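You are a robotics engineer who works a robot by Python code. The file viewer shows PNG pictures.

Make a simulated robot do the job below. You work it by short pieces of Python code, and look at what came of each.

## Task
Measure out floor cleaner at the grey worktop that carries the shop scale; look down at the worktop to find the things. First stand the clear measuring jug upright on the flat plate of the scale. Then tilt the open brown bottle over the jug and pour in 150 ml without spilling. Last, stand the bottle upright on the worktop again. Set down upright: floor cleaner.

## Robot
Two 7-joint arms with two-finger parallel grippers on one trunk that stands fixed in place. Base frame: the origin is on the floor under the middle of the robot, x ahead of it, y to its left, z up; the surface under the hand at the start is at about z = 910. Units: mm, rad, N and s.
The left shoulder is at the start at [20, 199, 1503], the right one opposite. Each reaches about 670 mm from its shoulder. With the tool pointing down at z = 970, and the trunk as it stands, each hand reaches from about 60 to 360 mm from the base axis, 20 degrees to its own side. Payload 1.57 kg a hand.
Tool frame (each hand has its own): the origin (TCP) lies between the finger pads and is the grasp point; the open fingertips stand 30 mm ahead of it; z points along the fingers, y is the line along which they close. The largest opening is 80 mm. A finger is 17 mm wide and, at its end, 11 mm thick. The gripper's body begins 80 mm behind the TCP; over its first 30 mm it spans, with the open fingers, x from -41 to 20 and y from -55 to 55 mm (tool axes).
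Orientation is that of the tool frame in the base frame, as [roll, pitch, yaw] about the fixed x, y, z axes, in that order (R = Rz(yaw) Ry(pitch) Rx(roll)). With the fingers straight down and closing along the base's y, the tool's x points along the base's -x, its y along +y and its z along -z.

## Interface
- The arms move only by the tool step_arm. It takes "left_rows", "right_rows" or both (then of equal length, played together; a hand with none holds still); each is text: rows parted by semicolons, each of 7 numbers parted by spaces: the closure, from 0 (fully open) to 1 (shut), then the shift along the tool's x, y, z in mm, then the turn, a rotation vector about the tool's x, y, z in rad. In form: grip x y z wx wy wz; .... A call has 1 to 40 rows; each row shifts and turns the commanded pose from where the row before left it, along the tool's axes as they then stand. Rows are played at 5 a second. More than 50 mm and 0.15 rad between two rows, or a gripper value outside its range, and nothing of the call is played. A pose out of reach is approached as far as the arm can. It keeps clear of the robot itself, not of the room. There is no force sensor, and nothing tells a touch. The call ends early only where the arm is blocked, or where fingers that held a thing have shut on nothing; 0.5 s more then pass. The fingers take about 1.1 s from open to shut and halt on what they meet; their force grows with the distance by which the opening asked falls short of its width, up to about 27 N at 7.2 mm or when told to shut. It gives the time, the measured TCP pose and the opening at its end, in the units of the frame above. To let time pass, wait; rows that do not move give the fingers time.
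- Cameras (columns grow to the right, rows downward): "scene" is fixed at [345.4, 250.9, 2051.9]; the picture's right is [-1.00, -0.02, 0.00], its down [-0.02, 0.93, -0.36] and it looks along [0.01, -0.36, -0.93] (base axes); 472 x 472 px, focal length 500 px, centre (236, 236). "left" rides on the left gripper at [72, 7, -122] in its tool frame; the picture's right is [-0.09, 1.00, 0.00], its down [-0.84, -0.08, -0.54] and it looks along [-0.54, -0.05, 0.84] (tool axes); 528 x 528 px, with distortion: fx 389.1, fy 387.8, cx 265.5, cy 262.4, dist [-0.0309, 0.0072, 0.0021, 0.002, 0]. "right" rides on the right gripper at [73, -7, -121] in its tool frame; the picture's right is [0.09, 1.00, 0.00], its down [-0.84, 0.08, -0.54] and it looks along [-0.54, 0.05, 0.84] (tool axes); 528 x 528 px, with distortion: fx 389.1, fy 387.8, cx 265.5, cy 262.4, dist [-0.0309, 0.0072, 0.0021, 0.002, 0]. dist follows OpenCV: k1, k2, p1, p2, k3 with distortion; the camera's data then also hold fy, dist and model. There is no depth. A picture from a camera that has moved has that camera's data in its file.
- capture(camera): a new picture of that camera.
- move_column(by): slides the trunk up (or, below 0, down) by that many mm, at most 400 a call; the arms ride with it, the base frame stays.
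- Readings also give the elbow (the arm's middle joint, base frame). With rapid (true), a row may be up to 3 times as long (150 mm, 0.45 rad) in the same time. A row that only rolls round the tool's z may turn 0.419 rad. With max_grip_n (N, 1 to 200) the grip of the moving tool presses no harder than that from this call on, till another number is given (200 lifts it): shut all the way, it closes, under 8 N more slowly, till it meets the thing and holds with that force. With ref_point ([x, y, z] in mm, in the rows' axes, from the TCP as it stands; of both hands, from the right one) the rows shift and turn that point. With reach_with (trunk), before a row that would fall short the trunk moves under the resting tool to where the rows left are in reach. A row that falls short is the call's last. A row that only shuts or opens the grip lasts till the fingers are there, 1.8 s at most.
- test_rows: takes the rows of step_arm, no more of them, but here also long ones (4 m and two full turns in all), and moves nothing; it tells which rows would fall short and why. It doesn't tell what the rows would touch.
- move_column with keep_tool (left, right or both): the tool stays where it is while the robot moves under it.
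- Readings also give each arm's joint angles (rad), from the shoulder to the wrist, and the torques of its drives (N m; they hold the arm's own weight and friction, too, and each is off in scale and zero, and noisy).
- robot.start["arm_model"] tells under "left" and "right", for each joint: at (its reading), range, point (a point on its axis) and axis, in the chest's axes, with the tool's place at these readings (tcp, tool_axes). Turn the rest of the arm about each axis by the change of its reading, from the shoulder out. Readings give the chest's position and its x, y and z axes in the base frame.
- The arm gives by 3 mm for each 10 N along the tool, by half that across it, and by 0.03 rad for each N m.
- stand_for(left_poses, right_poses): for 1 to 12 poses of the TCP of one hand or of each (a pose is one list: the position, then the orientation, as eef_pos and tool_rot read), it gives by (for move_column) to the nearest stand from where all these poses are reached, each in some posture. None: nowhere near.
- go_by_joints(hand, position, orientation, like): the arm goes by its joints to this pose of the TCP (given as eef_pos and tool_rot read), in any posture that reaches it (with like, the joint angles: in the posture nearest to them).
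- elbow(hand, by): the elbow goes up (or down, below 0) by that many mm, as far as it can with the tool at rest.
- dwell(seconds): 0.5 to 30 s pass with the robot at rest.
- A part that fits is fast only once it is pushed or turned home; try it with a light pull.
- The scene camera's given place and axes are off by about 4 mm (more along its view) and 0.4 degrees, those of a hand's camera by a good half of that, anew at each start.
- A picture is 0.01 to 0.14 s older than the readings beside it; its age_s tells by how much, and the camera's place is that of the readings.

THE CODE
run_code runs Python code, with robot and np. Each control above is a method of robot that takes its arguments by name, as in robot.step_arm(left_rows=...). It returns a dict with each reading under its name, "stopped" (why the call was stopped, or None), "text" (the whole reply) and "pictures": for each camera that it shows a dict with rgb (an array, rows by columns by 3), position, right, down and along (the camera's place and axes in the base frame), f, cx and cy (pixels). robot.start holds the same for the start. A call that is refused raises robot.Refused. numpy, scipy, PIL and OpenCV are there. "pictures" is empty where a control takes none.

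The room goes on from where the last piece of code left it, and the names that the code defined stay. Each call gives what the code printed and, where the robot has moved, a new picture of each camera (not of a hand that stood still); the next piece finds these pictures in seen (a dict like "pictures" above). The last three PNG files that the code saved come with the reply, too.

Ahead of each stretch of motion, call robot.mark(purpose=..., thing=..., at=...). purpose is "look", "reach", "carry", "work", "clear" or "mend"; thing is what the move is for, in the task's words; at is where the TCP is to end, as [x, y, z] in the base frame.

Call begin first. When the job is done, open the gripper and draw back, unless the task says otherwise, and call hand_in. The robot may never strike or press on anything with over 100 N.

Request:
begin()

```text
The code runs in /workdir/runs/start0.
time_s: 0.0
left_eef_pos: [398.3, 59.4, 1396.0]
left_tool_rot: [3.141, 0.0, -3.139]
left_opening: 79.9
left_joint angles: [1.578, 0.134, -1.086, 1.131, 1.356, -2.011, 0.953]
left_joint torques: [9.27, 0.83, 2.76, 0.47, 0.07, 0.14, 0.02]
left_elbow: [257.3, 209.7, 1518.1]
right_eef_pos: [273.1, -218.0, 1290.2]
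right_tool_rot: [-3.138, 0.0, -3.14]
right_opening: 80.0
right_joint angles: [0.831, 0.925, -0.691, 2.213, 1.358, -2.009, 1.047]
right_joint torques: [5.5, 2.2, 2.87, 0.86, 0.05, 0.02, -0.05]
right_elbow: [149.6, -379.1, 1413.0]
trunk travel left (down, up): [-878.0, 362.0]
chest position: [-0.0, -0.1, 1503.8]
chest axes: [[1.0, 0.0004, 0.0], [-0.0004, 1.0, 0.0], [0.0, 0.0, 1.0]]
at 0 s; pictures: scene, right, left
```

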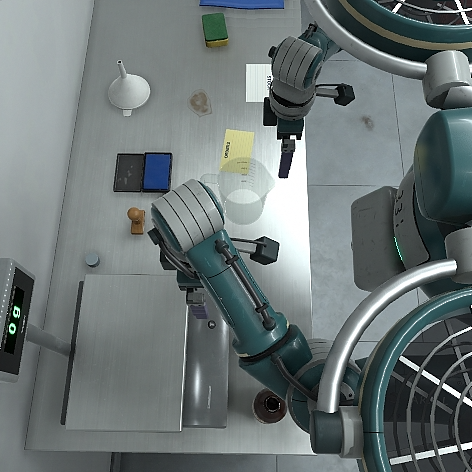

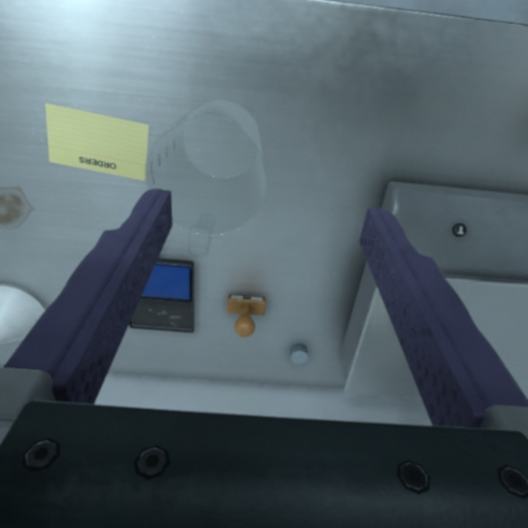

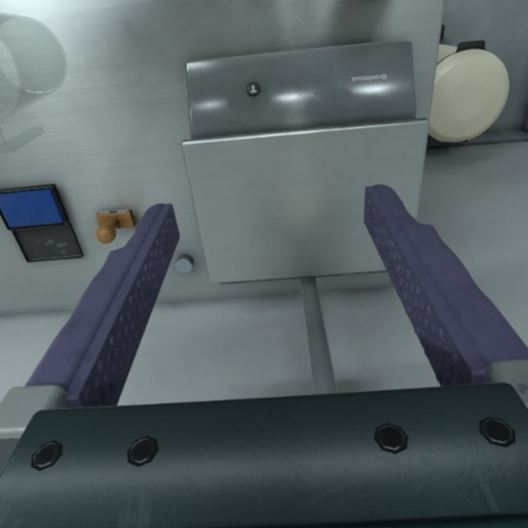

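```python
import cv2, pprint
from PIL import Image
S=robot.start
print(S.keys())
for k,p in S['pictures'].items():
    print(k,{a:b for a,b in p.items() if a!='rgb'})
pprint.pprint(S['arm_model'])
def crop(p,box,sc,name):
    im=Image.fromarray(np.asarray(p['rgb'] if isinstance(p,dict) else p).astype(np.uint8)).crop(box)
    im=im.resize((im.width*sc,im.height*sc),Image.BICUBIC); im.save(name)
crop(S['pictures']['scene'],(0,0,472,472),3,'a.png')
crop(S['pictures']['right'],(0,0,528,420),2,'b.png')
crop(S['pictures']['left'],(0,0,528,420),2,'c.png')
```

```text
dict_keys(['stopped', 'text', 'time_s', 'left_eef_pos', 'left_tool_rot', 'left_opening', 'left_joint angles', 'left_joint torques', 'left_elbow', 'right_eef_pos', 'right_tool_rot', 'right_opening', 'right_joint angles', 'right_joint torques', 'right_elbow', 'trunk travel left (down, up)', 'chest position', 'chest axes', 'pictures', 'arm_model'])
scene {'position': array([ 345.4,  250.9, 2051.9]), 'right': array([-0.9998, -0.0177,  0.    ]), 'down': array([-0.0165,  0.9337, -0.3578]), 'along': array([ 0.0063, -0.3577, -0.9338]), 'f': 500.2, 'cx': 236.0, 'cy': 236.0, 'age_s': 0.046}
right {'position': array([ 200.4, -224.2, 1411.3]), 'right': array([-0.094 ,  0.9956, -0.0013]), 'down': array([0.8372, 0.0798, 0.5412]), 'along': array([ 0.5389,  0.0499, -0.8409]), 'f': 389.1, 'cx': 265.5, 'cy': 262.4, 'fy': 387.8, 'dist': array([-0.0309,  0.0072,  0.0021,  0.002 ,  0.    ]), 'model': 'radial', 'age_s': 0.02}
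left {'position': array([ 325.2,   65.5, 1516.6]), 'right': array([0.0902, 0.9959, 0.0016]), 'down': array([ 0.837 , -0.0766,  0.5418]), 'along': array([ 0.5397, -0.0475, -0.8406]), 'f': 389.1, 'cx': 265.5, 'cy': 262.4, 'fy': 387.8, 'dist': array([-0.0309,  0.0072,  0.0021,  0.002 ,  0.    ]), 'model': 'radial', 'age_s': 0.049}
{'left': {'at': [1.57708,
                 0.13439,
                 -1.08629,
                 1.13185,
                 1.35647,
                 -2.0101,
                 0.95208],
          'axis': [[0.0, -1.0, 0.0],
                   [-0.0063, 0.0, 1.0],
                   [-0.991, -0.134, -0.0062],
                   [0.068, -0.4615, -0.8845],
                   [-0.5259, 0.7368, -0.4249],
                   [-0.8139, -0.5809, 0.0001],
                   [0.0003, -0.0003, 1.0]],
          'point': [[20.0, 137.8, 0.0],
                    [20.0, 198.9, 0.0],
                    [91.1, 208.6, 0.4],
                    [260.1, 208.0, 13.7],
                    [319.4, 168.9, 38.7],
                    [398.4, 58.3, 102.5],
                    [398.4, 58.3, 47.5]],
          'range': [[-1.15192, 2.96706],
                    [-0.40143, 2.56563],
                    [-2.56563, 2.56563],
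                    [0.03491, 2.51327],
                    [-2.86234, 2.86234],
                    [-2.00713, 2.00713],
                    [-3.00197, 3.00197]],
          'slides': [False, False, False, False, False, False, False],
          'tcp': [398.3, 58.3, -107.5],
          'tool_axes': [[-1.0, -0.0012, 0.0003],
                        [-0.0012, 1.0, 0.0003],
                        [-0.0003, 0.0003, -1.0]]},
 'right': {'at': [0.83008,
                  0.92502,
                  -0.69063,
                  2.21343,
                  1.35874,
                  -2.0094,
                  1.04807],
           'axis': [[0.0, -1.0, 0.0],
                    [-0.6749, 0.0, -0.7379],
                    [0.4441, -0.7986, -0.4062],
                    [-0.0243, -0.4639, 0.8856],
                    [0.4508, 0.7855, 0.4239],
                    [0.8672, -0.498, 0.0007],
                    [0.0002, -0.001, -1.0]],
           'point': [[20.0, -137.8, 0.0],
                     [20.0, -198.9, 0.0],
                     [51.9, -256.2, -29.1],
                     [149.7, -379.9, -91.2],
                     [204.9, -335.1, -66.3],
                     [272.6, -217.2, -2.6],
                     [272.6, -217.3, -57.6]],
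           'range': [[-1.15192, 2.96706],
                     [-0.40143, 2.56563],
                     [-2.56563, 2.56563],
                     [0.03491, 2.51327],
                     [-2.86234, 2.86234],
                     [-2.00713, 2.00713],
                     [-3.00197, 3.00197]],
           'slides': [False, False, False, False, False, False, False],
           'tcp': [272.7, -217.4, -212.6],
           'tool_axes': [[-1.0, -0.0014, -0.0002],
                         [-0.0014, 1.0, -0.001],
                         [0.0002, -0.001, -1.0]]}}
at 0 s; pictures: a.png, b.png, c.png
```

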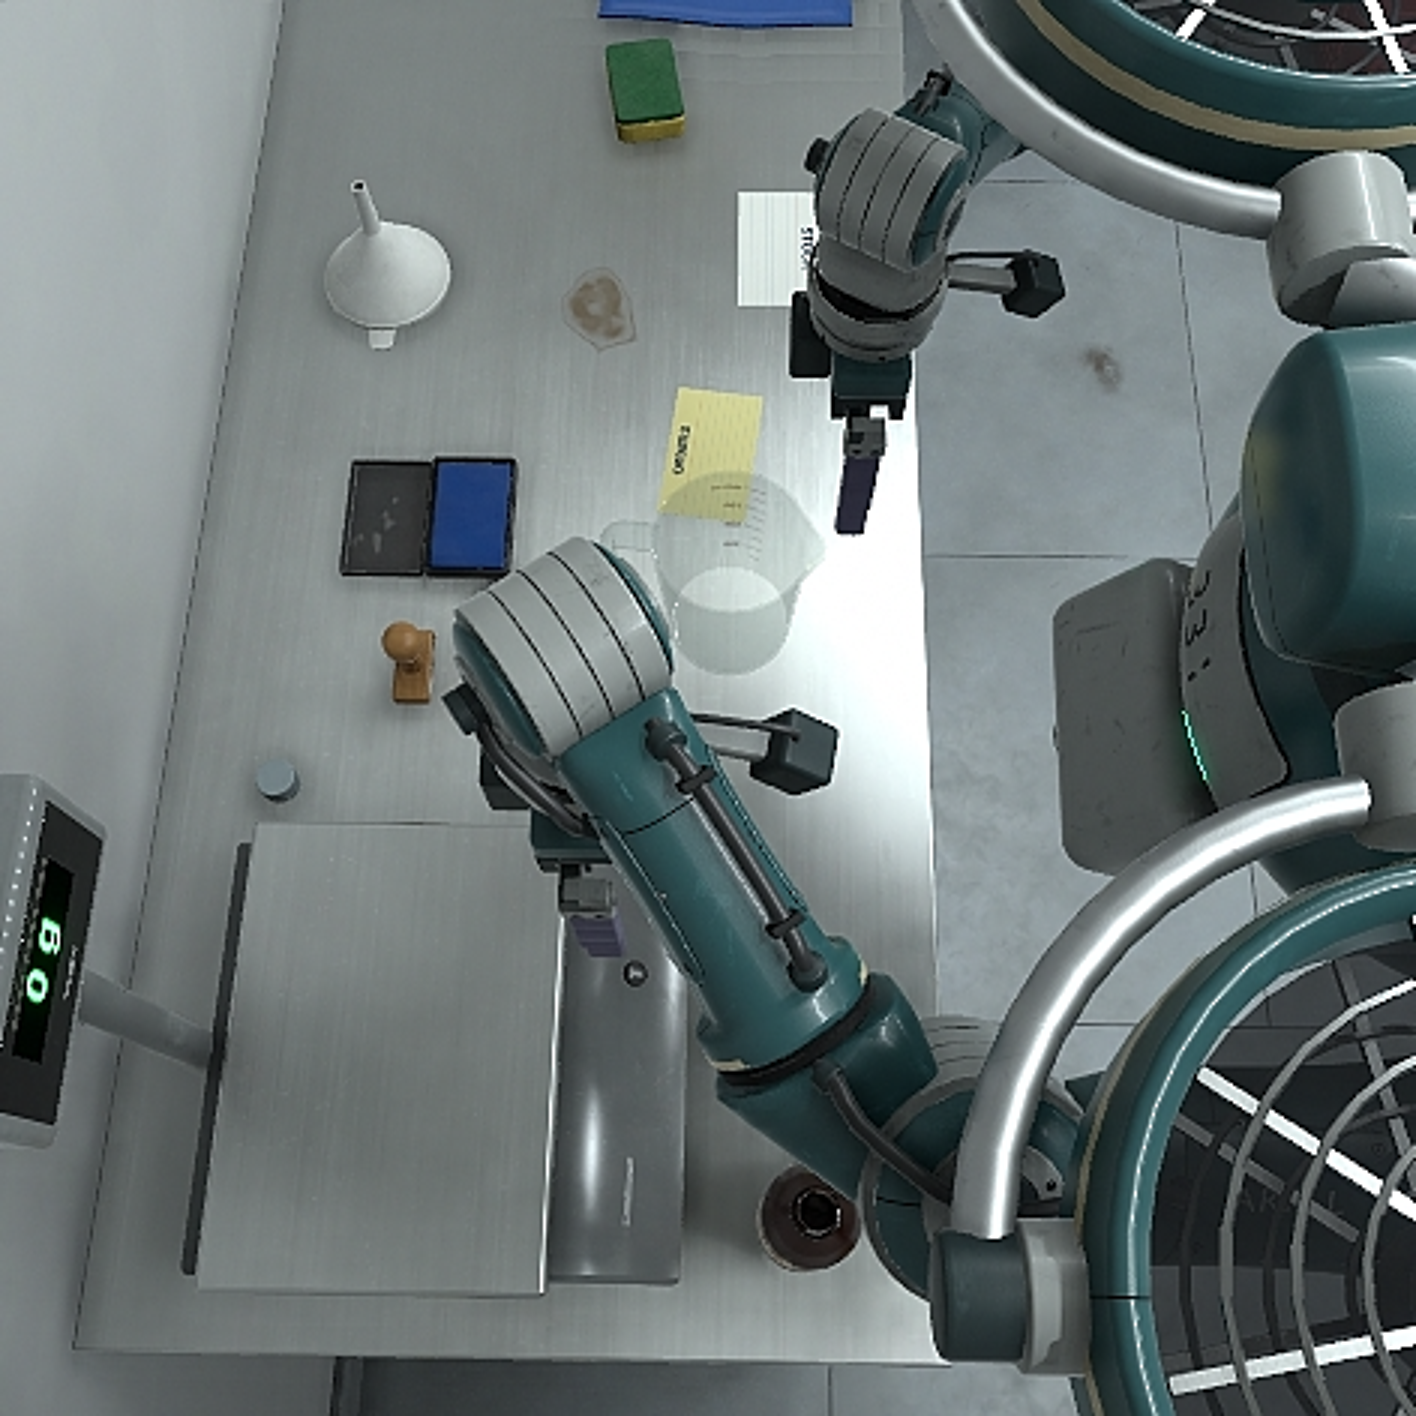

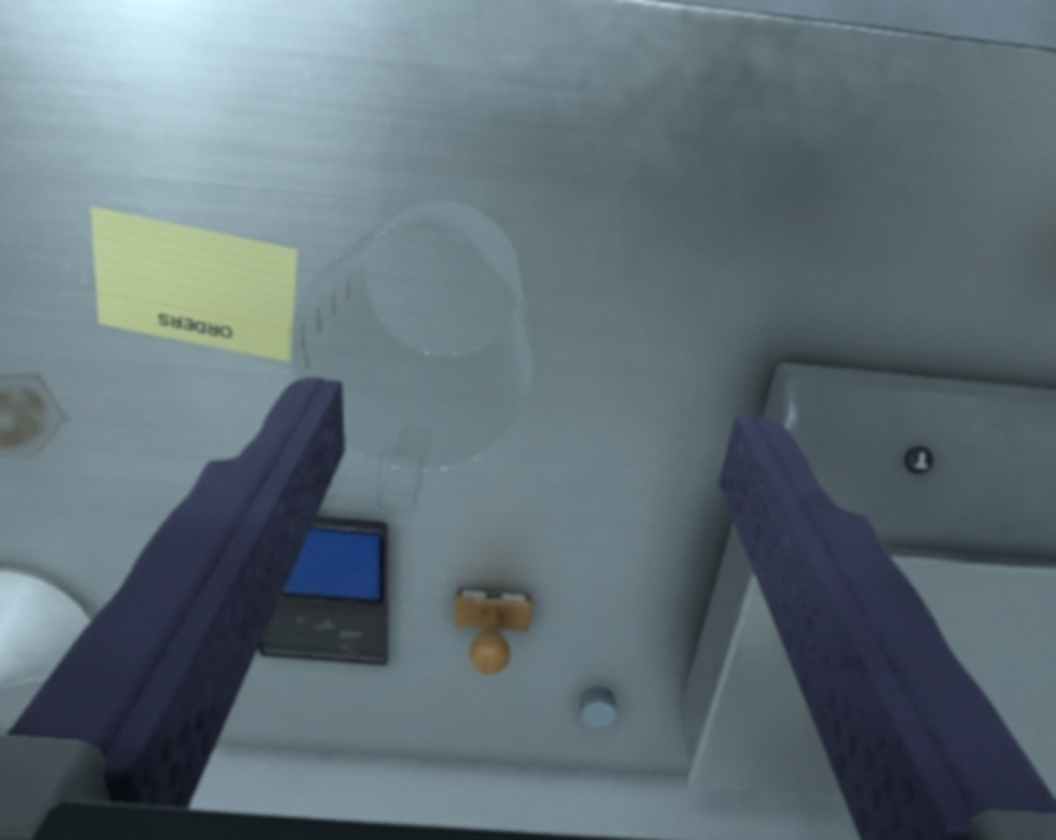

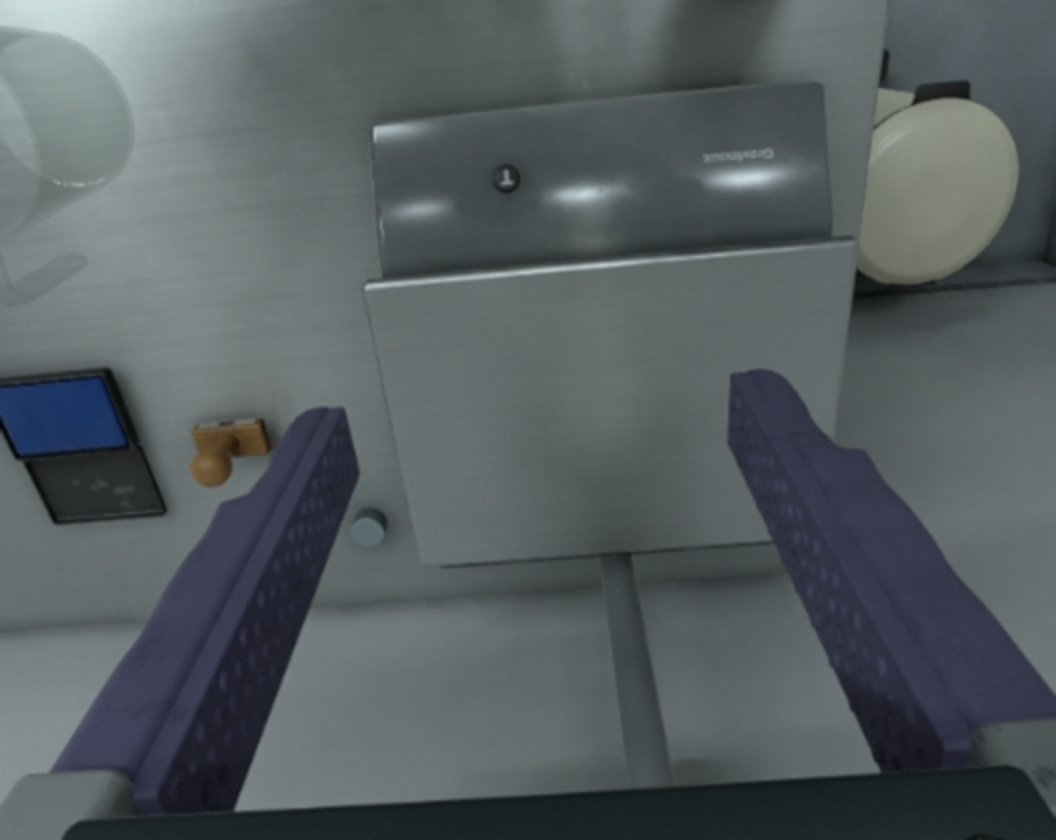

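```python
from scipy.spatial.transform import Rotation as Ro
from scipy.optimize import least_squares
np.set_printoptions(precision=3,suppress=True,linewidth=160)
def ray(p,u,v):
    if 'dist' in p:
        K=np.array([[p['f'],0,p['cx']],[0,p['fy'],p['cy']],[0,0,1]])
        x,y=cv2.undistortPoints(np.array([[[u,v]]],float),K,np.array(p['dist']))[0,0]
    else: x,y=(u-p['cx'])/p['f'],(v-p['cy'])/p['f']
    d=x*p['right']+y*p['down']+p['along']; return d/np.linalg.norm(d)
def onz(p,u,v,z):
    d=ray(p,u,v); return p['position']+d*(z-p['position'][2])/d[2]
def proj(p,P):
    P=np.atleast_2d(P)-p['position']
    z=P@p['along']; x=P@p['right']/z; y=P@p['down']/z
    if 'dist' in p:
        k1,k2,p1,p2,k3=p['dist']; r=x*x+y*y; s=1+k1*r+k2*r*r
        x,y=x*s+2*p1*x*y+p2*(r+2*x*x), y*s+p1*(r+2*y*y)+2*p2*x*y
        return np.c_[p['cx']+p['f']*x,p['cy']+p['fy']*y]
    return np.c_[p['cx']+p['f']*x,p['cy']+p['f']*y]
def tri(*obs):
    A=np.zeros((3,3));b=np.zeros(3)
    for p,u,v in obs:
        d=ray(p,u,v);M=np.eye(3)-np.outer(d,d);A+=M;b+=M@p['position']
    X=np.linalg.solve(A,b)
    return X,[np.round(proj(p,X)[0]-[u,v],1) for p,u,v in obs]
def avg(cam,n=6):
    ps=[robot.capture(camera=cam)['pictures'][cam] for i in range(n)]
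    p=dict(ps[-1]); p['rgb']=np.mean([q['rgb'].astype(float) for q in ps],0); return p
def crop(p,box,sc,name=None,stretch=False,pts=None):
    a=np.asarray(p['rgb'] if isinstance(p,dict) else p).astype(np.float32)[box[1]:box[3],box[0]:box[2]]
    if stretch is True:
        lo,hi=np.percentile(a,[2,98]); a=(a-lo)/(hi-lo)*255
    elif stretch: a=(a-stretch[0])/(stretch[1]-stretch[0])*255
    a=cv2.resize(a,None,fx=sc,fy=sc,interpolation=cv2.INTER_CUBIC).clip(0,255).astype(np.uint8).copy()
    if pts is not None:
        for q in pts:
            if np.all(np.abs(q)<5000): cv2.circle(a,(int(round((q[0]-box[0])*sc)),int(round((q[1]-box[1])*sc))),1,(255,0,0),-1)
    if name: Image.fromarray(a).save(name)
    return a
s0=avg('scene');r0=avg('right');l0=avg('left')
crop(s0,(190,145,290,235),10,'a.png',(110,255))
crop(r0,(135,85,285,265),6,'b.png',(95,175))
a=crop(l0,(0,0,100,160),6,None,(90,200)); b=crop(s0,(240,365,300,445),12,None,(0,160))
Image.fromarray(np.hstack([a,b])).save('c.png')
```

```text
at 0 s; pictures: a.png, b.png, c.png
```

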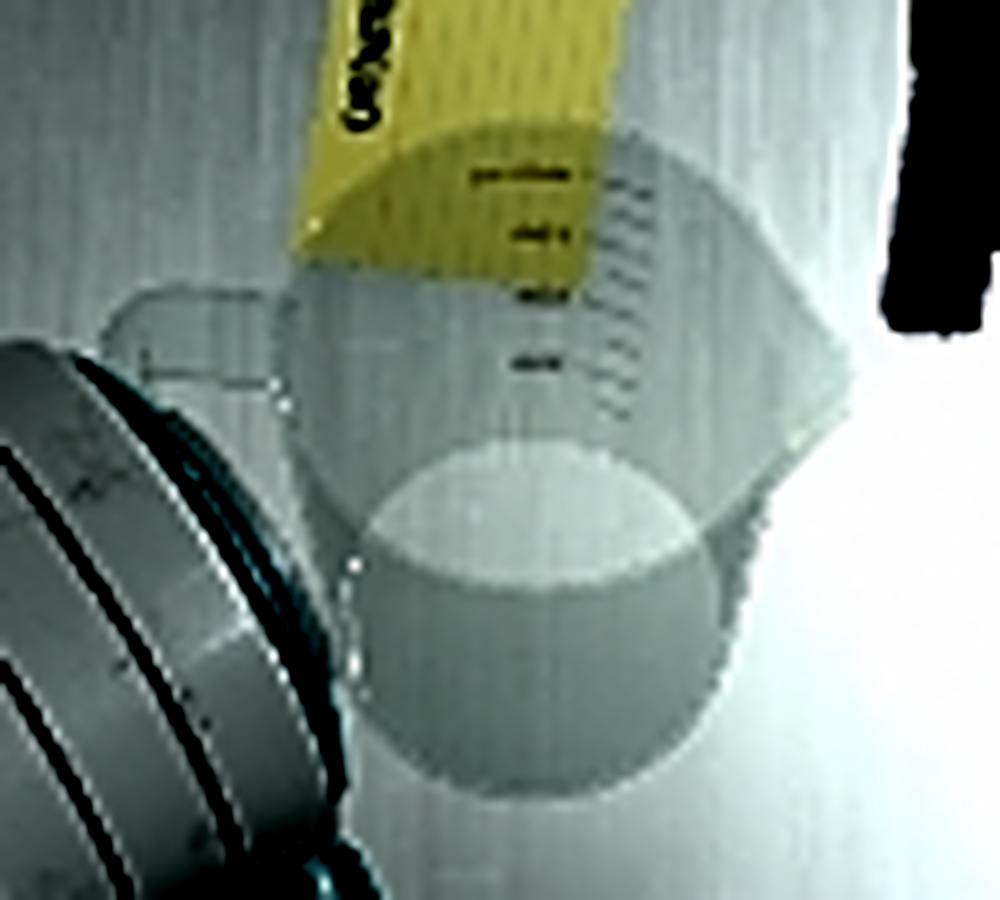

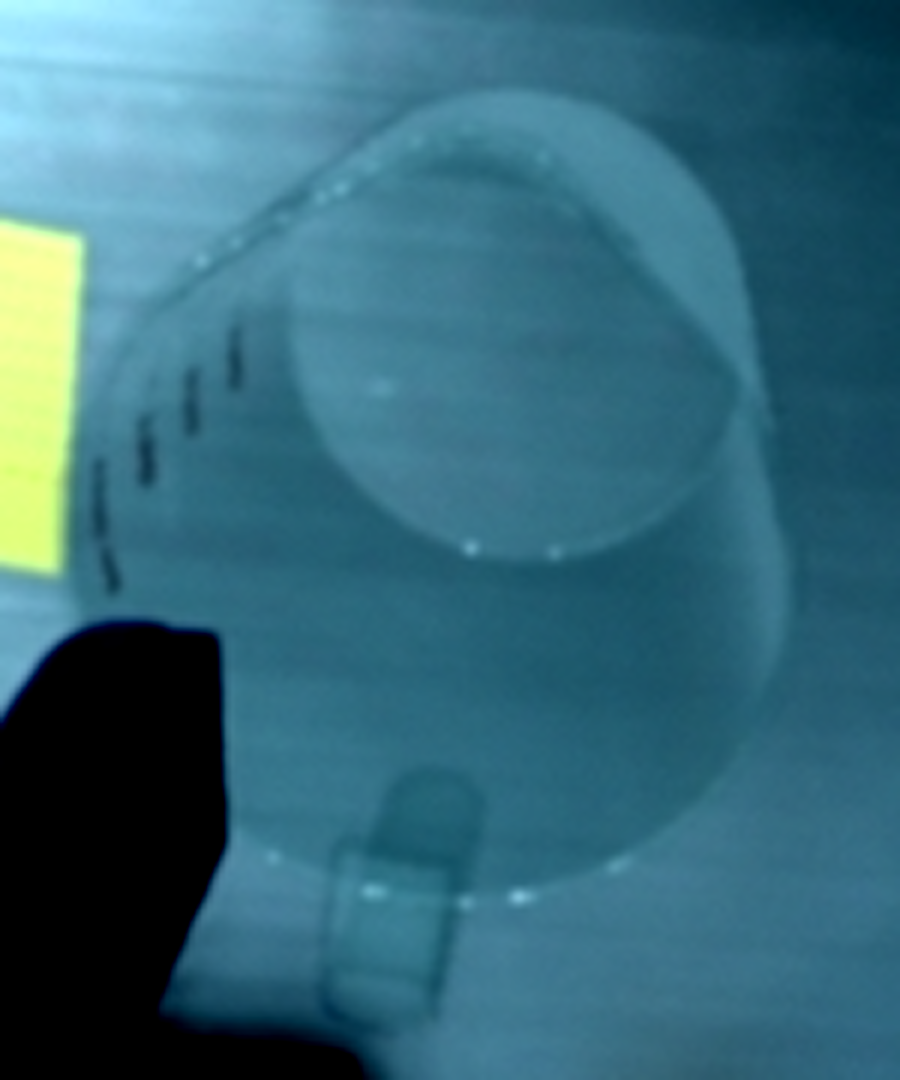

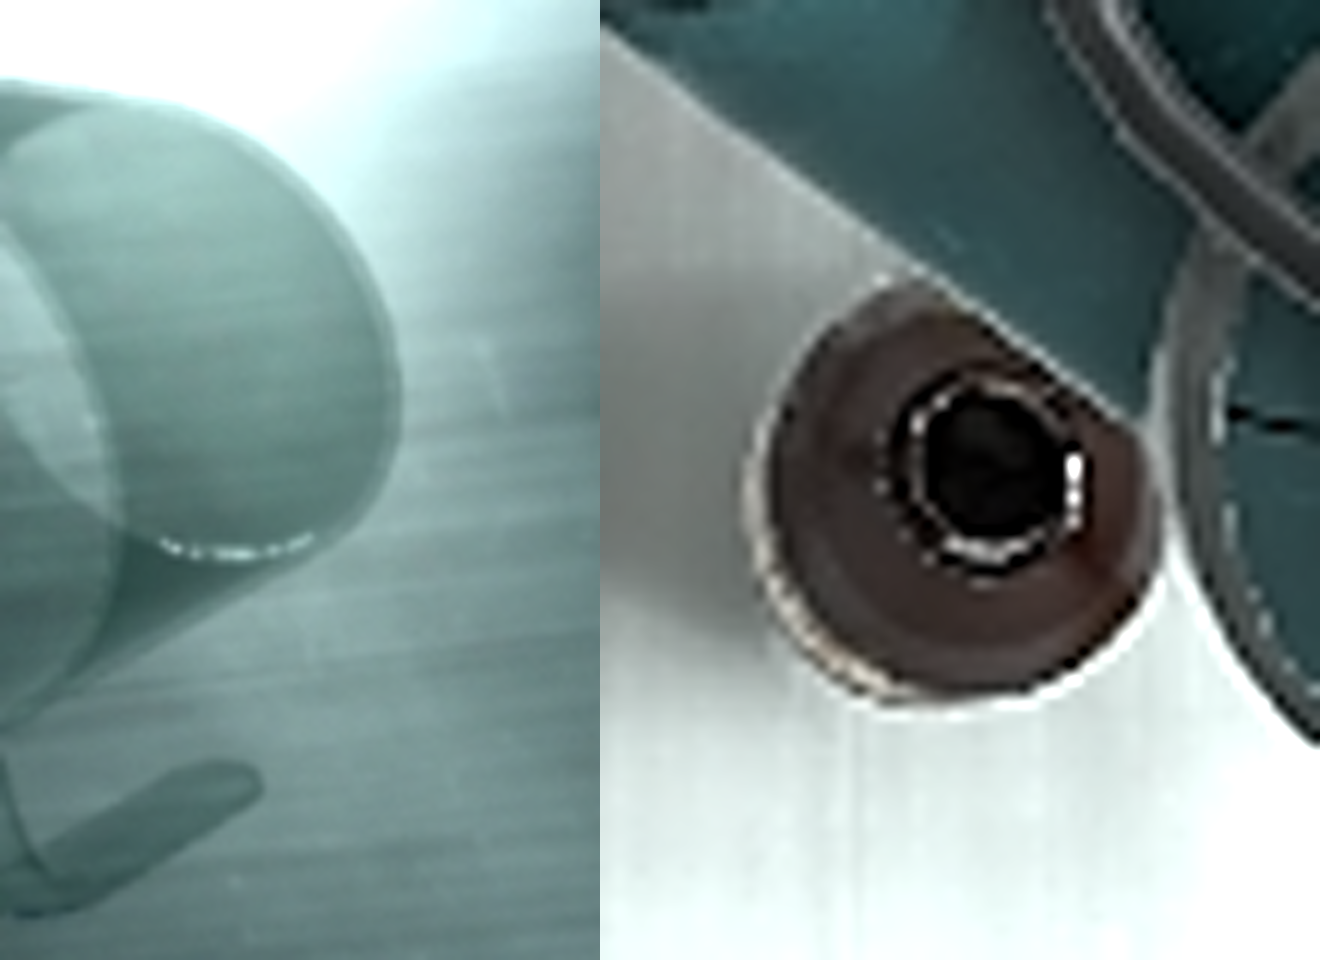

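```python
F={'card1':[(s0,762/3,396/3),(r0,91/2,207/2)],'card2':[(s0,679/3,387/3),(r0,99/2,324/2)],'card3':[(s0,747/3,522/3),(r0,297/2,249/2)],'card4':[(s0,659/3,513/3),(r0,291/2,361/2)],
'T':[(s0,635/3,973/3),(r0,919/2,460/2),(l0,506/2,178/2)],
'plate far right':[(s0,257/3,824/3),(l0,420/2,562/2),(r0,690/2,781/2)],
'plate near left':[(s0,545/3,1293/3),(l0,853/2,239/2)],
'cap':[(s0,277/3,778/3),(r0,598/2,712/2),(l0,367/2,530/2)],
'knob':[(s0,400/3,641/3),(r0,489/2,654/2),(l0,211/2,467/2)],
'pad':[(s0,341/3,575/3),(r0,387/2,663/2),(l0,166/2,514/2)],
'body near left':[(s0,680/3,1282/3),(l0,822/2,84/2)],
'body near right':[(r0,779/2,364/2),(l0,373/2,126/2)],
'spout':[(s0,190+85.2,145+37.2),(r0,135+465/6,85+130/6)],
'handle low':[(l0,240/6,780/6),(r0,135+435/6,85+790/6)],
}
for k,v in F.items(): print(k,*tri(*v))
for n,uv in dict(a=(198,1288),b=(545,1293),c=(257,824)).items(): print(n,onz(s0,uv[0]/3,uv[1]/3,1010))
for uv in [(905,200),(928,600),(938,1000),(940,1362),(76,1350),(283,10)]: print('edge',onz(s0,uv[0]/3,uv[1]/3,910))
for z in (910,1000,1050,1100,1150): print(z,onz(s0,240+(993-600)/12,365+467/12,z),onz(s0,240+(965-600)/12,365+485/12,z),onz(s0,240+(765-600)/12,365+485/12,z),onz(s0,240+(1165-600)/12,365+485/12,z))
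# jug circles
def sc_(pts,box,s): return [(box[0]+u/s,box[1]+v/s) for u,v in pts]
rim=[(s0,sc_([(275,350),(315,225),(400,158),(520,120),(640,138),(720,195),(700,535),(620,575),(530,590),(440,575),(365,535),(300,450)],(190,145),10)),
     (r0,sc_([(72,560),(100,390),(273,857),(465,902),(620,866),(720,775),(785,640),(788,560)],(135,85),6)),
     (l0,sc_([(0,218),(70,335),(110,450),(123,540),(100,630),(50,700)],(0,0),6))]
bot=[(s0,sc_([(540,802),(440,778),(365,710),(640,775),(715,690)],(190,145),10)),
     (r0,sc_([(510,88),(620,115),(700,190),(742,270),(430,103)],(135,85),6)),
     (l0,sc_([(402,390),(375,270),(300,170),(200,110),(380,480),(340,535)],(0,0),6))]
def fitc(data,x0,z=None):
    def f(x):
        zz=x[3] if z is None else z
        return [np.linalg.norm(onz(p,u,v,zz)[:2]-x[:2])-x[2] for p,pts in data for u,v in pts]
    r=least_squares(f,x0); return r.x,np.round(r.fun,1)
print(fitc(rim,[340,-230,55,1030]));print(fitc(bot,[340,-230,45],910))
```

```text
card1 [ 311.505 -479.38   919.311] [array([-0.2, -0.7]), array([ 1.6, -0.7])]
card2 [ 384.573 -487.189  920.742] [array([-0.2, -1. ]), array([ 2. , -0.7])]
card3 [ 324.953 -355.64   918.69 ] [array([-0.8, -1. ]), array([ 1.9, -1.8])]
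card4 [ 399.728 -364.231  917.129] [array([-0.6, -1.1]), array([ 2.1, -1.4])]
T [404.189  42.603 976.32 ] [array([-1.2, -0.6]), array([ 1.6, -1.7]), array([-0.2, -0.2])]
plate far right [ 677.142  -54.261 1012.208] [array([-0.5, -0.9]), array([0.1, 0.5]), array([ 1.3, -1.3])]
plate near left [ 452.226  258.178 1011.596] [array([-0.8, -0.4]), array([ 0.6, -1.4])]
cap [ 693.824 -116.582  929.557] [array([-1., -1.]), array([ 1.8, -1.3]), array([-0.5, -0.1])]
knob [ 596.776 -216.348  972.348] [array([-0.6, -0.7]), array([ 1.8, -1.5]), array([-0.7,  0.4])]
pad [ 665.606 -300.587  917.844] [array([-1.1, -1.2]), array([ 2.1, -1. ]), array([-0.7, -0.7])]
body near left [367.235 250.184 947.972] [array([-1.2, -0.2]), array([ 0.5, -2.3])]
body near right [369.757 -46.089 927.884] [array([ 0.1, -0. ]), array([0., 0.])]
spout [ 269.429 -262.649 1055.103] [array([-1. , -0.8]), array([ 2.1, -2.8])]
handle low [ 437.212 -279.989  934.88 ] [array([-0.6,  1.4]), array([ 1. , -1.4])]
a [ 675.551  259.843 1010.   ]
b [ 450.697  258.88  1010.   ]
c [ 676.472  -52.746 1010.   ]
edge [ 177.673 -699.113  910.   ]
edge [ 170.488 -286.688  910.   ]
edge [174.526  47.51  910.   ]
edge [182.493 299.619 910.   ]
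edge [787.   302.61 910.  ]
edge [ 787.562 -920.203  910.   ]
910 [266.636 201.538 910.   ] [271.711 204.709 910.   ] [307.769 205.347 910.   ] [235.653 204.07  910.   ]
1000 [ 272.844  205.429 1000.   ] [ 277.519  208.349 1000.   ] [ 310.734  208.937 1000.   ] [ 244.303  207.761 1000.   ]
1050 [ 276.293  207.59  1050.   ] [ 280.745  210.372 1050.   ] [ 312.382  210.932 1050.   ] [ 249.108  209.812 1050.   ]
1100 [ 279.742  209.752 1100.   ] [ 283.972  212.394 1100.   ] [ 314.03   212.926 1100.   ] [ 253.914  211.862 1100.   ]
1150 [ 283.19   211.913 1150.   ] [ 287.198  214.417 1150.   ] [ 315.678  214.921 1150.   ] [ 258.719  213.913 1150.   ]
(array([ 340.018, -266.46 ,   58.721, 1053.193]), array([-2.9, -2.2, -3. , -0.7,  0.8,  0.1,  1.3,  0.8,  0.7,  0.2, -0.5, -2.7,  1.1,  0.1,  3.7,  2.9,  1.9, -1.1, -2.2, -3.2,  0.5, -0.3,  0. ,  1.5,  1.5,
        1.9]))
(array([ 339.385, -265.064,   48.575]), array([ 1.4, -0.8, -2.4,  3.1,  3.6, -0.7, -1.7, -3.3, -2.8,  0.1,  0.6,  0.8,  0.3, -0.5,  0.4,  1.8]))
at 0 s; pictures: none, as the robot has not moved
```

```python
AM=S['arm_model']
def fk(side,q,cz=1503.8):
    m=AM[side]; R=np.eye(3); t=np.zeros(3); pts=[]
    for i in range(7):
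        a=np.array(m['axis'][i]);a=a/np.linalg.norm(a);p=np.array(m['point'][i])
        pts.append(R@p+t+[0,0,cz])
        Ri=Ro.from_rotvec(a*(q[i]-m['at'][i])).as_matrix()
        t=t+R@(p-Ri@p); R=R@Ri
    return R@np.array(m['tcp'])+t+[0,0,cz], R@np.array(m['tool_axes']).T, np.array(pts)
def ik(side,P,R,q0,cz,w=0.5):
    rg=np.array(AM[side]['range']); q0=np.clip(q0,rg[:,0]+1e-3,rg[:,1]-1e-3)
    def f(q):
        p,r,_=fk(side,q,cz); return np.r_[p-P,200*Ro.from_matrix(r@R.T).as_rotvec(),w*(q-q0)]
    s=least_squares(f,q0,bounds=(rg[:,0],rg[:,1])); return s.x,np.linalg.norm(s.fun[:6])
def Rz(a): return Ro.from_euler('z',a,degrees=True).as_matrix()
def Ry(a): return Ro.from_euler('y',a,degrees=True).as_matrix()
def Rx(a): return Ro.from_euler('x',a,degrees=True).as_matrix()
D=np.diag([-1.,1,-1])
def ori(yaw,tilt,lean=0,roll=0): return Rz(yaw)@Rx(lean)@Ry(-tilt)@D@Rz(roll)
def rpy(R): return Ro.from_matrix(R).as_euler('xyz')
def pose(st,side): return np.array(st[side+'_eef_pos'],float),Ro.from_euler('xyz',st[side+'_tool_rot']).as_matrix()
print(ori(0,45))
for cz in (1503,1400,1350,1300):
    print('cz',cz)
    q=np.array(S['right_joint angles'])
    for P,R in [([340,-323,1040],ori(0,40,4)),([554,-2,1138],ori(25,40,4))]:
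        q,e=ik('right',np.array(P),R,q,cz); print(' R',q,round(e,1),fk('right',q,cz)[2][3])
    for roll in (0,180):
      for yaw,tilt in ((-30,90),(-30,70),(0,60)):
        q=np.array(S['left_joint angles'])
        if roll: q[6]-=3.14
        q,e=ik('left',np.array([279,209,1000]),ori(yaw,tilt,0,roll),q,cz); print(' L',roll,yaw,tilt,q,round(e,1),fk('left',q,cz)[2][3])
out=[]
for side,p in (('left',l0),('right',r0)):
    P,R=pose(S,side)
    pts=[P+R@np.array([x,y,z]) for x in (-8.5,8.5) for y in (-40,40) for z in np.arange(-40,31,5)]
    out.append(crop(p,(60,160,480,340),3,None,(0,160),proj(p,pts)))
Image.fromarray(np.vstack(out)).save('a.png')
a=crop(s0,(0,255,50,385),8); Image.fromarray(np.rot90(a,-1)).save('b.png')
```

```text
[[-0.707  0.     0.707]
 [ 0.     1.     0.   ]
 [-0.707  0.    -0.707]]
cz 1503
 R [-0.078  0.841 -0.537  1.447  0.379 -0.354  0.649] 0.0 [  29.244 -368.233 1332.291]
 R [ 1.016 -0.203 -0.725  0.227  0.714 -0.499 -0.152] 17.1 [ 226.469 -133.627 1398.069]
 L 0 -30 90 [ 0.282  0.453 -2.058  0.596 -1.569 -1.367  3.002] 48.5 [  70.817  282.765 1283.216]
 L 0 -30 70 [ 0.111  0.536 -1.274  0.637  0.761  0.936  0.091] 0.0 [  51.747  299.642 1286.756]
 L 0 0 60 [ 0.606  0.463 -2.376  1.235 -0.65  -1.329  2.673] 0.0 [ 130.823  289.53  1309.541]
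 L 180 -30 90 [ 0.202  0.32  -1.988  0.227 -1.688 -1.386  0.149] 40.7 [  56.702  251.335 1271.   ]
 L 180 -30 70 [ 0.465  0.421 -2.566  0.637 -1.221 -1.288 -0.   ] 0.0 [ 100.724  283.624 1292.694]
 L 180 0 60 [ 0.605  0.462 -2.376  1.235 -0.649 -1.329 -0.468] 0.0 [ 130.811  289.381 1309.464]
cz 1400
 R [-0.02   1.29  -0.673  1.938  0.322 -0.55   1.126] 0.0 [  38.887 -424.208 1317.659]
 R [ 1.093 -0.027 -0.863  0.741  0.696 -0.927  0.162] 0.0 [ 239.685 -172.627 1305.403]
 L 0 -30 90 [ 0.63   0.598 -2.566  1.062 -1.345 -1.682  2.937] 0.0 [ 123.292  321.804 1220.7  ]
 L 0 -30 70 [ 0.921  0.869 -2.566  1.611 -1.351 -1.236  2.67 ] 0.0 [ 138.262  372.427 1282.417]
 L 0 0 60 [ 0.765  0.838 -2.232  1.932 -0.727 -1.43   2.272] 0.0 [ 129.809  362.853 1262.222]
 L 180 -30 90 [ 0.629  0.597 -2.566  1.061 -1.345 -1.683 -0.204] 0.0 [ 123.243  321.692 1220.595]
 L 180 -30 70 [ 0.921  0.869 -2.566  1.61  -1.35  -1.237 -0.471] 0.0 [ 138.269  372.349 1282.31 ]
 L 180 0 60 [ 0.765  0.837 -2.233  1.931 -0.726 -1.431 -0.869] 0.0 [ 129.941  362.702 1262.148]
cz 1350
 R [ 0.333  1.501 -0.989  2.106  0.397 -0.584  1.251] 0.0 [  46.244 -435.97  1318.234]
 R [ 1.24   0.065 -1.064  0.872  0.88  -1.009  0.301] 0.0 [ 251.269 -191.518 1283.97 ]
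 L 0 -30 90 [ 0.823  0.805 -2.566  1.471 -1.486 -1.618  2.753] 0.0 [ 134.09   361.487 1214.088]
 L 0 -30 70 [ 1.084  1.083 -2.566  1.895 -1.402 -1.101  2.541] 0.0 [ 119.89   403.546 1272.121]
 L 0 0 60 [ 0.757  1.009 -2.104  2.194 -0.729 -1.419  2.073] 0.0 [ 110.91   389.375 1234.347]
 L 180 -30 90 [ 0.823  0.804 -2.566  1.471 -1.485 -1.619 -0.389] 0.0 [ 134.097  361.388 1213.976]
 L 180 -30 70 [ 1.083  1.082 -2.566  1.895 -1.402 -1.101 -0.601] 0.0 [ 119.944  403.479 1272.015]
 L 180 0 60 [ 0.758  1.008 -2.105  2.194 -0.729 -1.42  -1.068] 0.0 [ 111.061  389.256 1234.269]
cz 1300
 R [ 0.574  1.628 -1.084  2.231  0.628 -0.639  1.137] 0.0 [  35.399 -439.027 1298.848]
 R [ 1.382  0.096 -1.143  0.912  1.008 -1.082  0.349] 0.0 [ 258.15  -198.019 1265.604]
 L 0 -30 90 [-0.552  0.948 -0.449  1.781  0.639  0.713 -0.068] 0.0 [ -37.91   386.627 1160.988]
 L 0 -30 70 [ 0.951  1.396 -2.206  2.138 -1.464 -0.793  2.418] 0.0 [  61.656  430.825 1251.04 ]
 L 0 0 60 [ 0.738  1.152 -1.971  2.43  -0.677 -1.418  1.896] 0.0 [  92.688  407.66  1204.837]
 L 180 -30 90 [ 0.987  1.016 -2.566  1.78  -1.599 -1.486 -0.502] 0.0 [ 122.968  394.798 1205.423]
 L 180 -30 70 [ 0.952  1.395 -2.208  2.138 -1.464 -0.794 -0.724] 0.0 [  61.78   430.788 1250.974]
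 L 180 0 60 [ 0.739  1.151 -1.972  2.43  -0.677 -1.419 -1.245] 0.0 [  92.815  407.573 1204.742]
at 0 s; pictures: a.png, b.png
```

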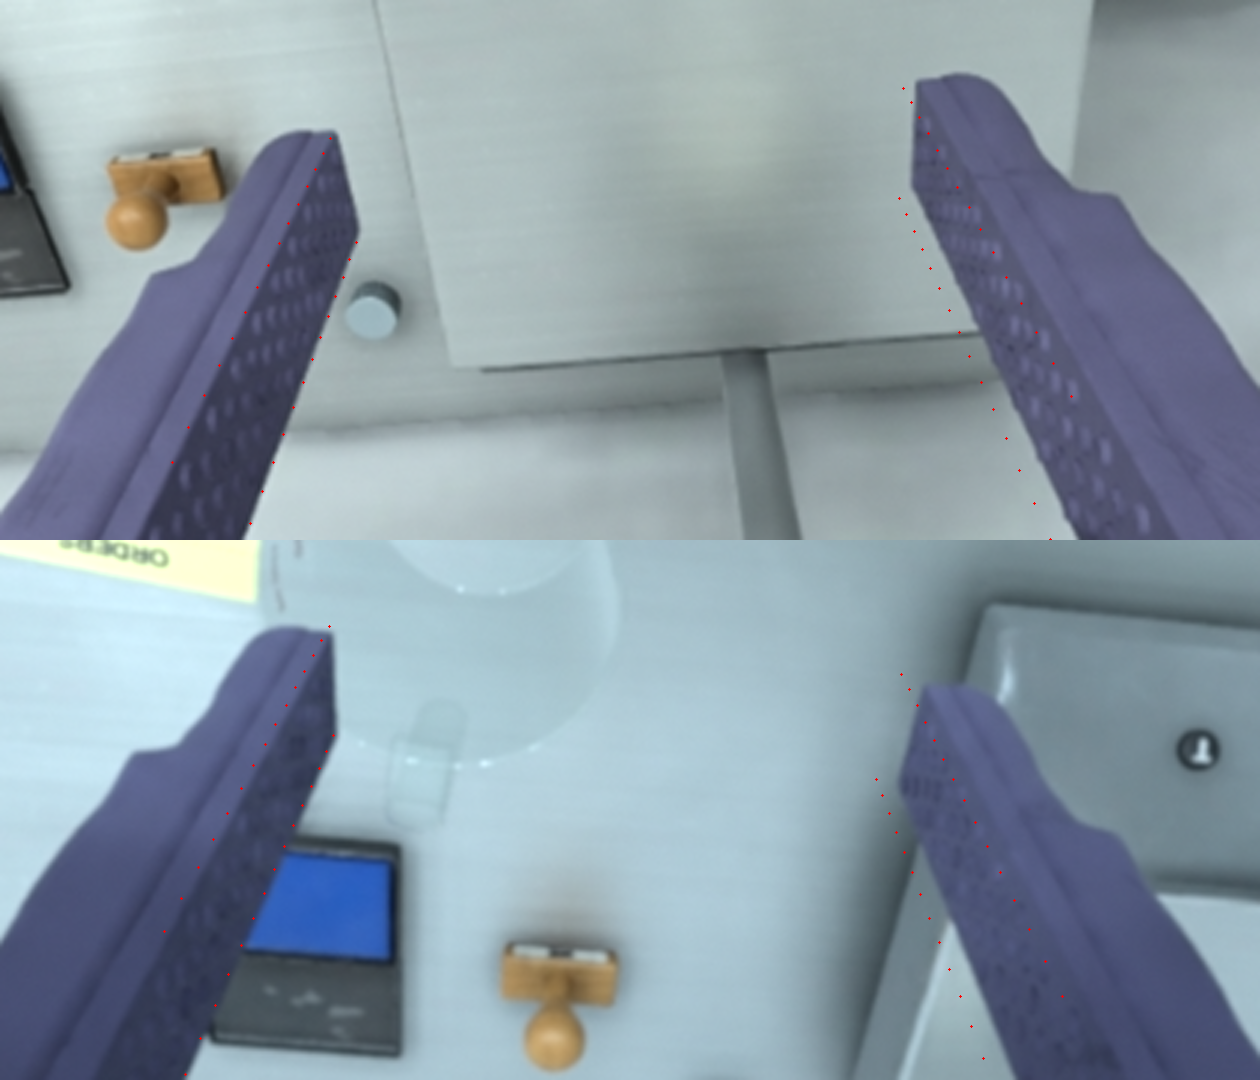

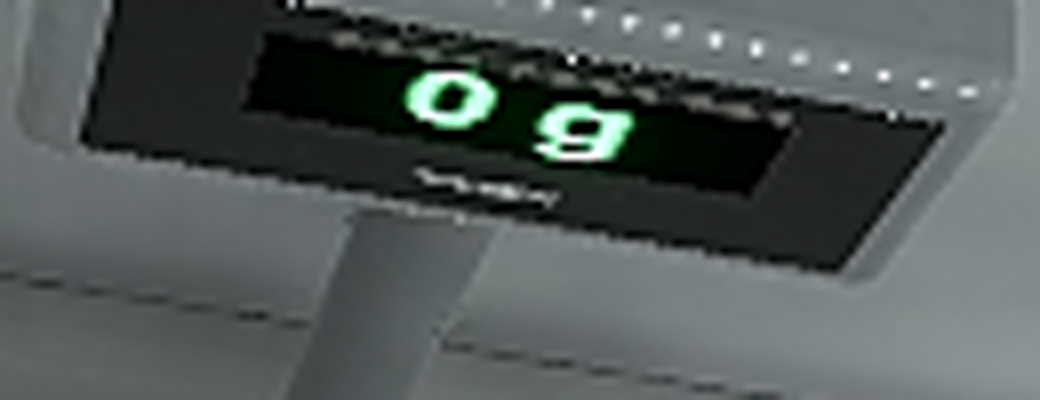

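```python
for p,n in ((s0,'scene'),(r0,'right'),(l0,'left')): p['name']=n
def corr(p,c):
    A=np.c_[p['right'],p['down'],p['along']]
    q=dict(p); B=A@Ro.from_rotvec(c[3:]).as_matrix()
    q['position']=p['position']+A@c[:3]; q['right'],q['down'],q['along']=B.T; return q
tips={'left':[((1,-1),336,133),((-1,-1),359,230),((1,1),917,81),((-1,1),912,187)],'right':[((1,-1),333,93),((-1,-1),337,195),((1,1),922,146),((-1,1),899,243)]}
def BA(F,flat=()):
    keys=list(F); X0=np.array([tri(*F[k])[0] for k in keys])
    def f(x):
        C={'scene':x[:6],'left':x[6:12],'right':x[12:18]}; t=x[18:21]; X=x[22:].reshape(-1,3); r=[]
        r+=list(C['scene']/[3,3,5,.005,.005,.005])
        for n in ('left','right'): r+=list(C[n]/[1.7,1.7,2.5,.003,.003,.003])
        for k,Xk in zip(keys,X):
            for p,u,v in F[k]: r+=list((proj(corr(p,C[p['name']]),Xk)[0]-[u,v])/0.6)
            if k in flat: r.append((Xk[2]-x[21])/0.5)
        for n,p in (('left',l0),('right',r0)):
            P,R=pose(S,n)
            for (a,b),u,v in tips[n]: r+=list((proj(corr(p,C[n]),P+R@np.array([a*t[0],b*t[1],t[2]]))[0]-[60+u/3,160+v/3])/1.2)
        r+=list((t-[8.5,40,30])/1.0)
        return np.array(r)
    s=least_squares(f,np.r_[np.zeros(18),8.5,40,30,912,X0.ravel()],x_scale='jac',loss='soft_l1')
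    x=s.x; print('rms',np.sqrt(np.mean(s.fun**2)),'tips',x[18:21],'table',x[21])
    return {'scene':x[:6],'left':x[6:12],'right':x[12:18]},dict(zip(keys,x[22:].reshape(-1,3)))
F2={k:v for k,v in F.items() if k not in ('handle low',)}
CC,XX=BA(F2,('card1','card2','card3','card4'))
print(CC); pprint.pprint(XX)
def cc(p): return corr(p,CC[p['name']])
print(fitc([(cc(p),v) for p,v in rim],[340,-230,55,1030]));print(fitc([(cc(p),v) for p,v in bot],[340,-230,45,912]))
```

```text
rms 0.4087630712673869 tips [ 7.968 40.786 29.943] table 909.5718354145971
{'scene': array([-0.59 , -0.212, -0.097,  0.003, -0.004,  0.001]), 'left': array([-1.039,  1.299, -0.683, -0.001, -0.001, -0.001]), 'right': array([-1.844, -0.805,  2.035,  0.001,  0.   , -0.001])}
{'T': array([406.5  ,  40.272, 972.728]),
 'body near left': array([370.362, 247.159, 951.347]),
 'body near right': array([370.153, -48.305, 925.456]),
 'cap': array([ 699.197, -120.062,  924.449]),
 'card1': array([ 314.748, -487.663,  909.555]),
 'card2': array([ 389.526, -496.822,  909.562]),
 'card3': array([ 329.016, -362.032,  909.598]),
 'card4': array([ 404.162, -370.418,  909.572]),
 'knob': array([ 600.949, -220.358,  968.208]),
 'pad': array([ 671.394, -306.056,  912.137]),
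 'plate far right': array([ 681.414,  -57.029, 1008.414]),
 'plate near left': array([ 454.943,  255.764, 1012.729]),
 'spout': array([ 272.118, -266.351, 1052.303])}
(array([ 342.814, -270.378,   58.638, 1051.179]), array([-0.7,  0.3, -0.6,  0.8,  1.3, -0.3, -0.4, -0.5,  0. ,  0.2,  0.1, -1.2, -1. , -0.6,  0.3,  0.4,  0.7, -0.8, -0.4, -0.7,  1.5,  0. , -0.2,  0.8,  0.4,
        0.6]))
(array([ 341.216, -270.072,   48.93 ,  905.03 ]), array([-0.3, -0.7, -0.4, -0. , -0.2, -0.1,  0.2, -0.6,  0.1, -0.2, -0. ,  0.7,  0.6,  0.2, -0.3,  1. ]))
at 0 s; pictures: none, as the robot has not moved
```

```python
from scipy.spatial.transform import Slerp
def bez(pts,t):
    p=[np.array(a,float) for a in pts]
    while len(p)>1: p=[(1-t)*a+t*b for a,b in zip(p,p[1:])]
    return p[0]
def ease(t): return 0.3*t+0.7*(3*t*t-2*t**3)
def path(pts,R0,R1,n,g0,g1=None,e=ease):
    g1=g0 if g1 is None else g1
    rv=Ro.from_matrix(R0.T@R1).as_rotvec()
    return [(bez(pts,e(i/n)),R0@Ro.from_rotvec(rv*e(i/n)).as_matrix(),g0+(g1-g0)*i/n) for i in range(1,n+1)]
def rows(start,traj):
    P,R=start[:2]; out=[]
    for p,r,g in traj:
        d=R.T@(p-P); w=Ro.from_matrix(R.T@r).as_rotvec()
        out.append('%.3f %.3f %.3f %.3f %.5f %.5f %.5f'%(g,*d,*w)); P,R=p,r
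    return '; '.join(out)
cmd={}
def go(left=None,right=None,quiet=False,**kw):
    global st
    a={}
    if left: a['left_rows']=rows(cmd['left'],left)
    if right: a['right_rows']=rows(cmd['right'],right)
    st=robot.step_arm(**a,**kw)
    for s,t in (('left',left),('right',right)):
        if t:
            cmd[s]=t[-1]; P,R=pose(st,s)
            if not quiet: print(s,'t',st['time_s'],'at',P,'err',P-t[-1][0],np.degrees(Ro.from_matrix(R@t[-1][1].T).as_rotvec()),'open',st[s+'_opening'],'q',st[s+'_joint angles'],'chest',st['chest position'][2])
    if st['stopped']: print('STOPPED',st['stopped'],st['text'])
    return st
JC=np.array([342.5,-270.2,0])
Rg=ori(15,42,4); Pg=JC+Rz(15)@[0,-53.5,0]+[0,0,1037]
robot.mark(purpose='reach',thing='clear measuring jug',at=[273,-218,1180])
st=robot.move_column(by=-110); print(st['text'])
for s in ('left','right'): cmd[s]=(*pose(st,s),0)
Ppre=Pg-Rg[:,2]*95
tr=path([cmd['right'][0],(cmd['right'][0]+Ppre)/2+[0,-20,20],Ppre],cmd['right'][1],Rg,12,0,0.35)
PL1=np.array([300,330,1180.]); RL1=ori(-45,25)
tl=path([cmd['left'][0],[400,270,1275],PL1],cmd['left'][1],RL1,12,0)
JP=np.array([535,50,0.]); Rp=ori(20,42,4); Pp=JP+Rz(20)@[0,-53.5,0]+[0,0,1137]
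print(Ppre,Pg,Pp)
print(robot.test_rows(right_rows=rows(cmd['right'],tr),left_rows=rows(cmd['left'],tl))['text'])
ex=[(Pg,Rg,.35),(Pg+[0,20,135],Rg,.35),(Pp+[0,0,35],Rp,.35),(Pp,Rp,.35)]
Rb=ori(-45,70); Pb=np.array([282,206,990.])
exl=[(Pb-Rb[:,2]*95,Rb,0),(Pb,Rb,0),(Pb,Rb,0),(Pb,Rb,0)]
print(robot.test_rows(right_rows=rows(cmd['right'],tr+ex),left_rows=rows(cmd['left'],tl+exl))['text'])
```

```text
time_s: 2.0
left_eef_pos: [398.3, 59.1, 1285.6]
left_tool_rot: [3.141, 0.0, -3.139]
left_opening: 79.9
left_joint angles: [1.576, 0.134, -1.086, 1.133, 1.356, -2.009, 0.953]
left_joint torques: [8.82, 1.05, 2.51, 0.79, 0.01, 0.23, 0.03]
left_elbow: [258.8, 206.7, 1408.9]
right_eef_pos: [272.3, -217.7, 1181.0]
right_tool_rot: [-3.138, 0.0, -3.14]
right_opening: 80.0
right_joint angles: [0.826, 0.923, -0.688, 2.213, 1.354, -2.011, 1.045]
right_joint torques: [5.08, 2.31, 2.6, 0.74, -0.03, 0.09, -0.08]
right_elbow: [149.6, -375.3, 1303.4]
trunk travel left (down, up): [-768.0, 472.0]
chest position: [-0.5, -0.3, 1395.3]
chest axes: [[1.0, 0.0, 0.0], [0.0, 1.0, 0.0], [0.0, 0.0, 1.0]]
[ 296.22  -343.086 1107.427] [ 356.347 -321.877 1037.   ] [ 553.298   -0.274 1137.   ]
every row is in reach
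left hand would fall short: row 13, 14, 15, 16 (row 13: joint 3, 5 at its end (1 is at the shoulder); short by 69.0 mm and 0.279 rad; another posture of the arm reaches the last pose; with reach_with the robot looks for a place from which the rows are in reach)
at 2 s; pictures: scene, right, left
```

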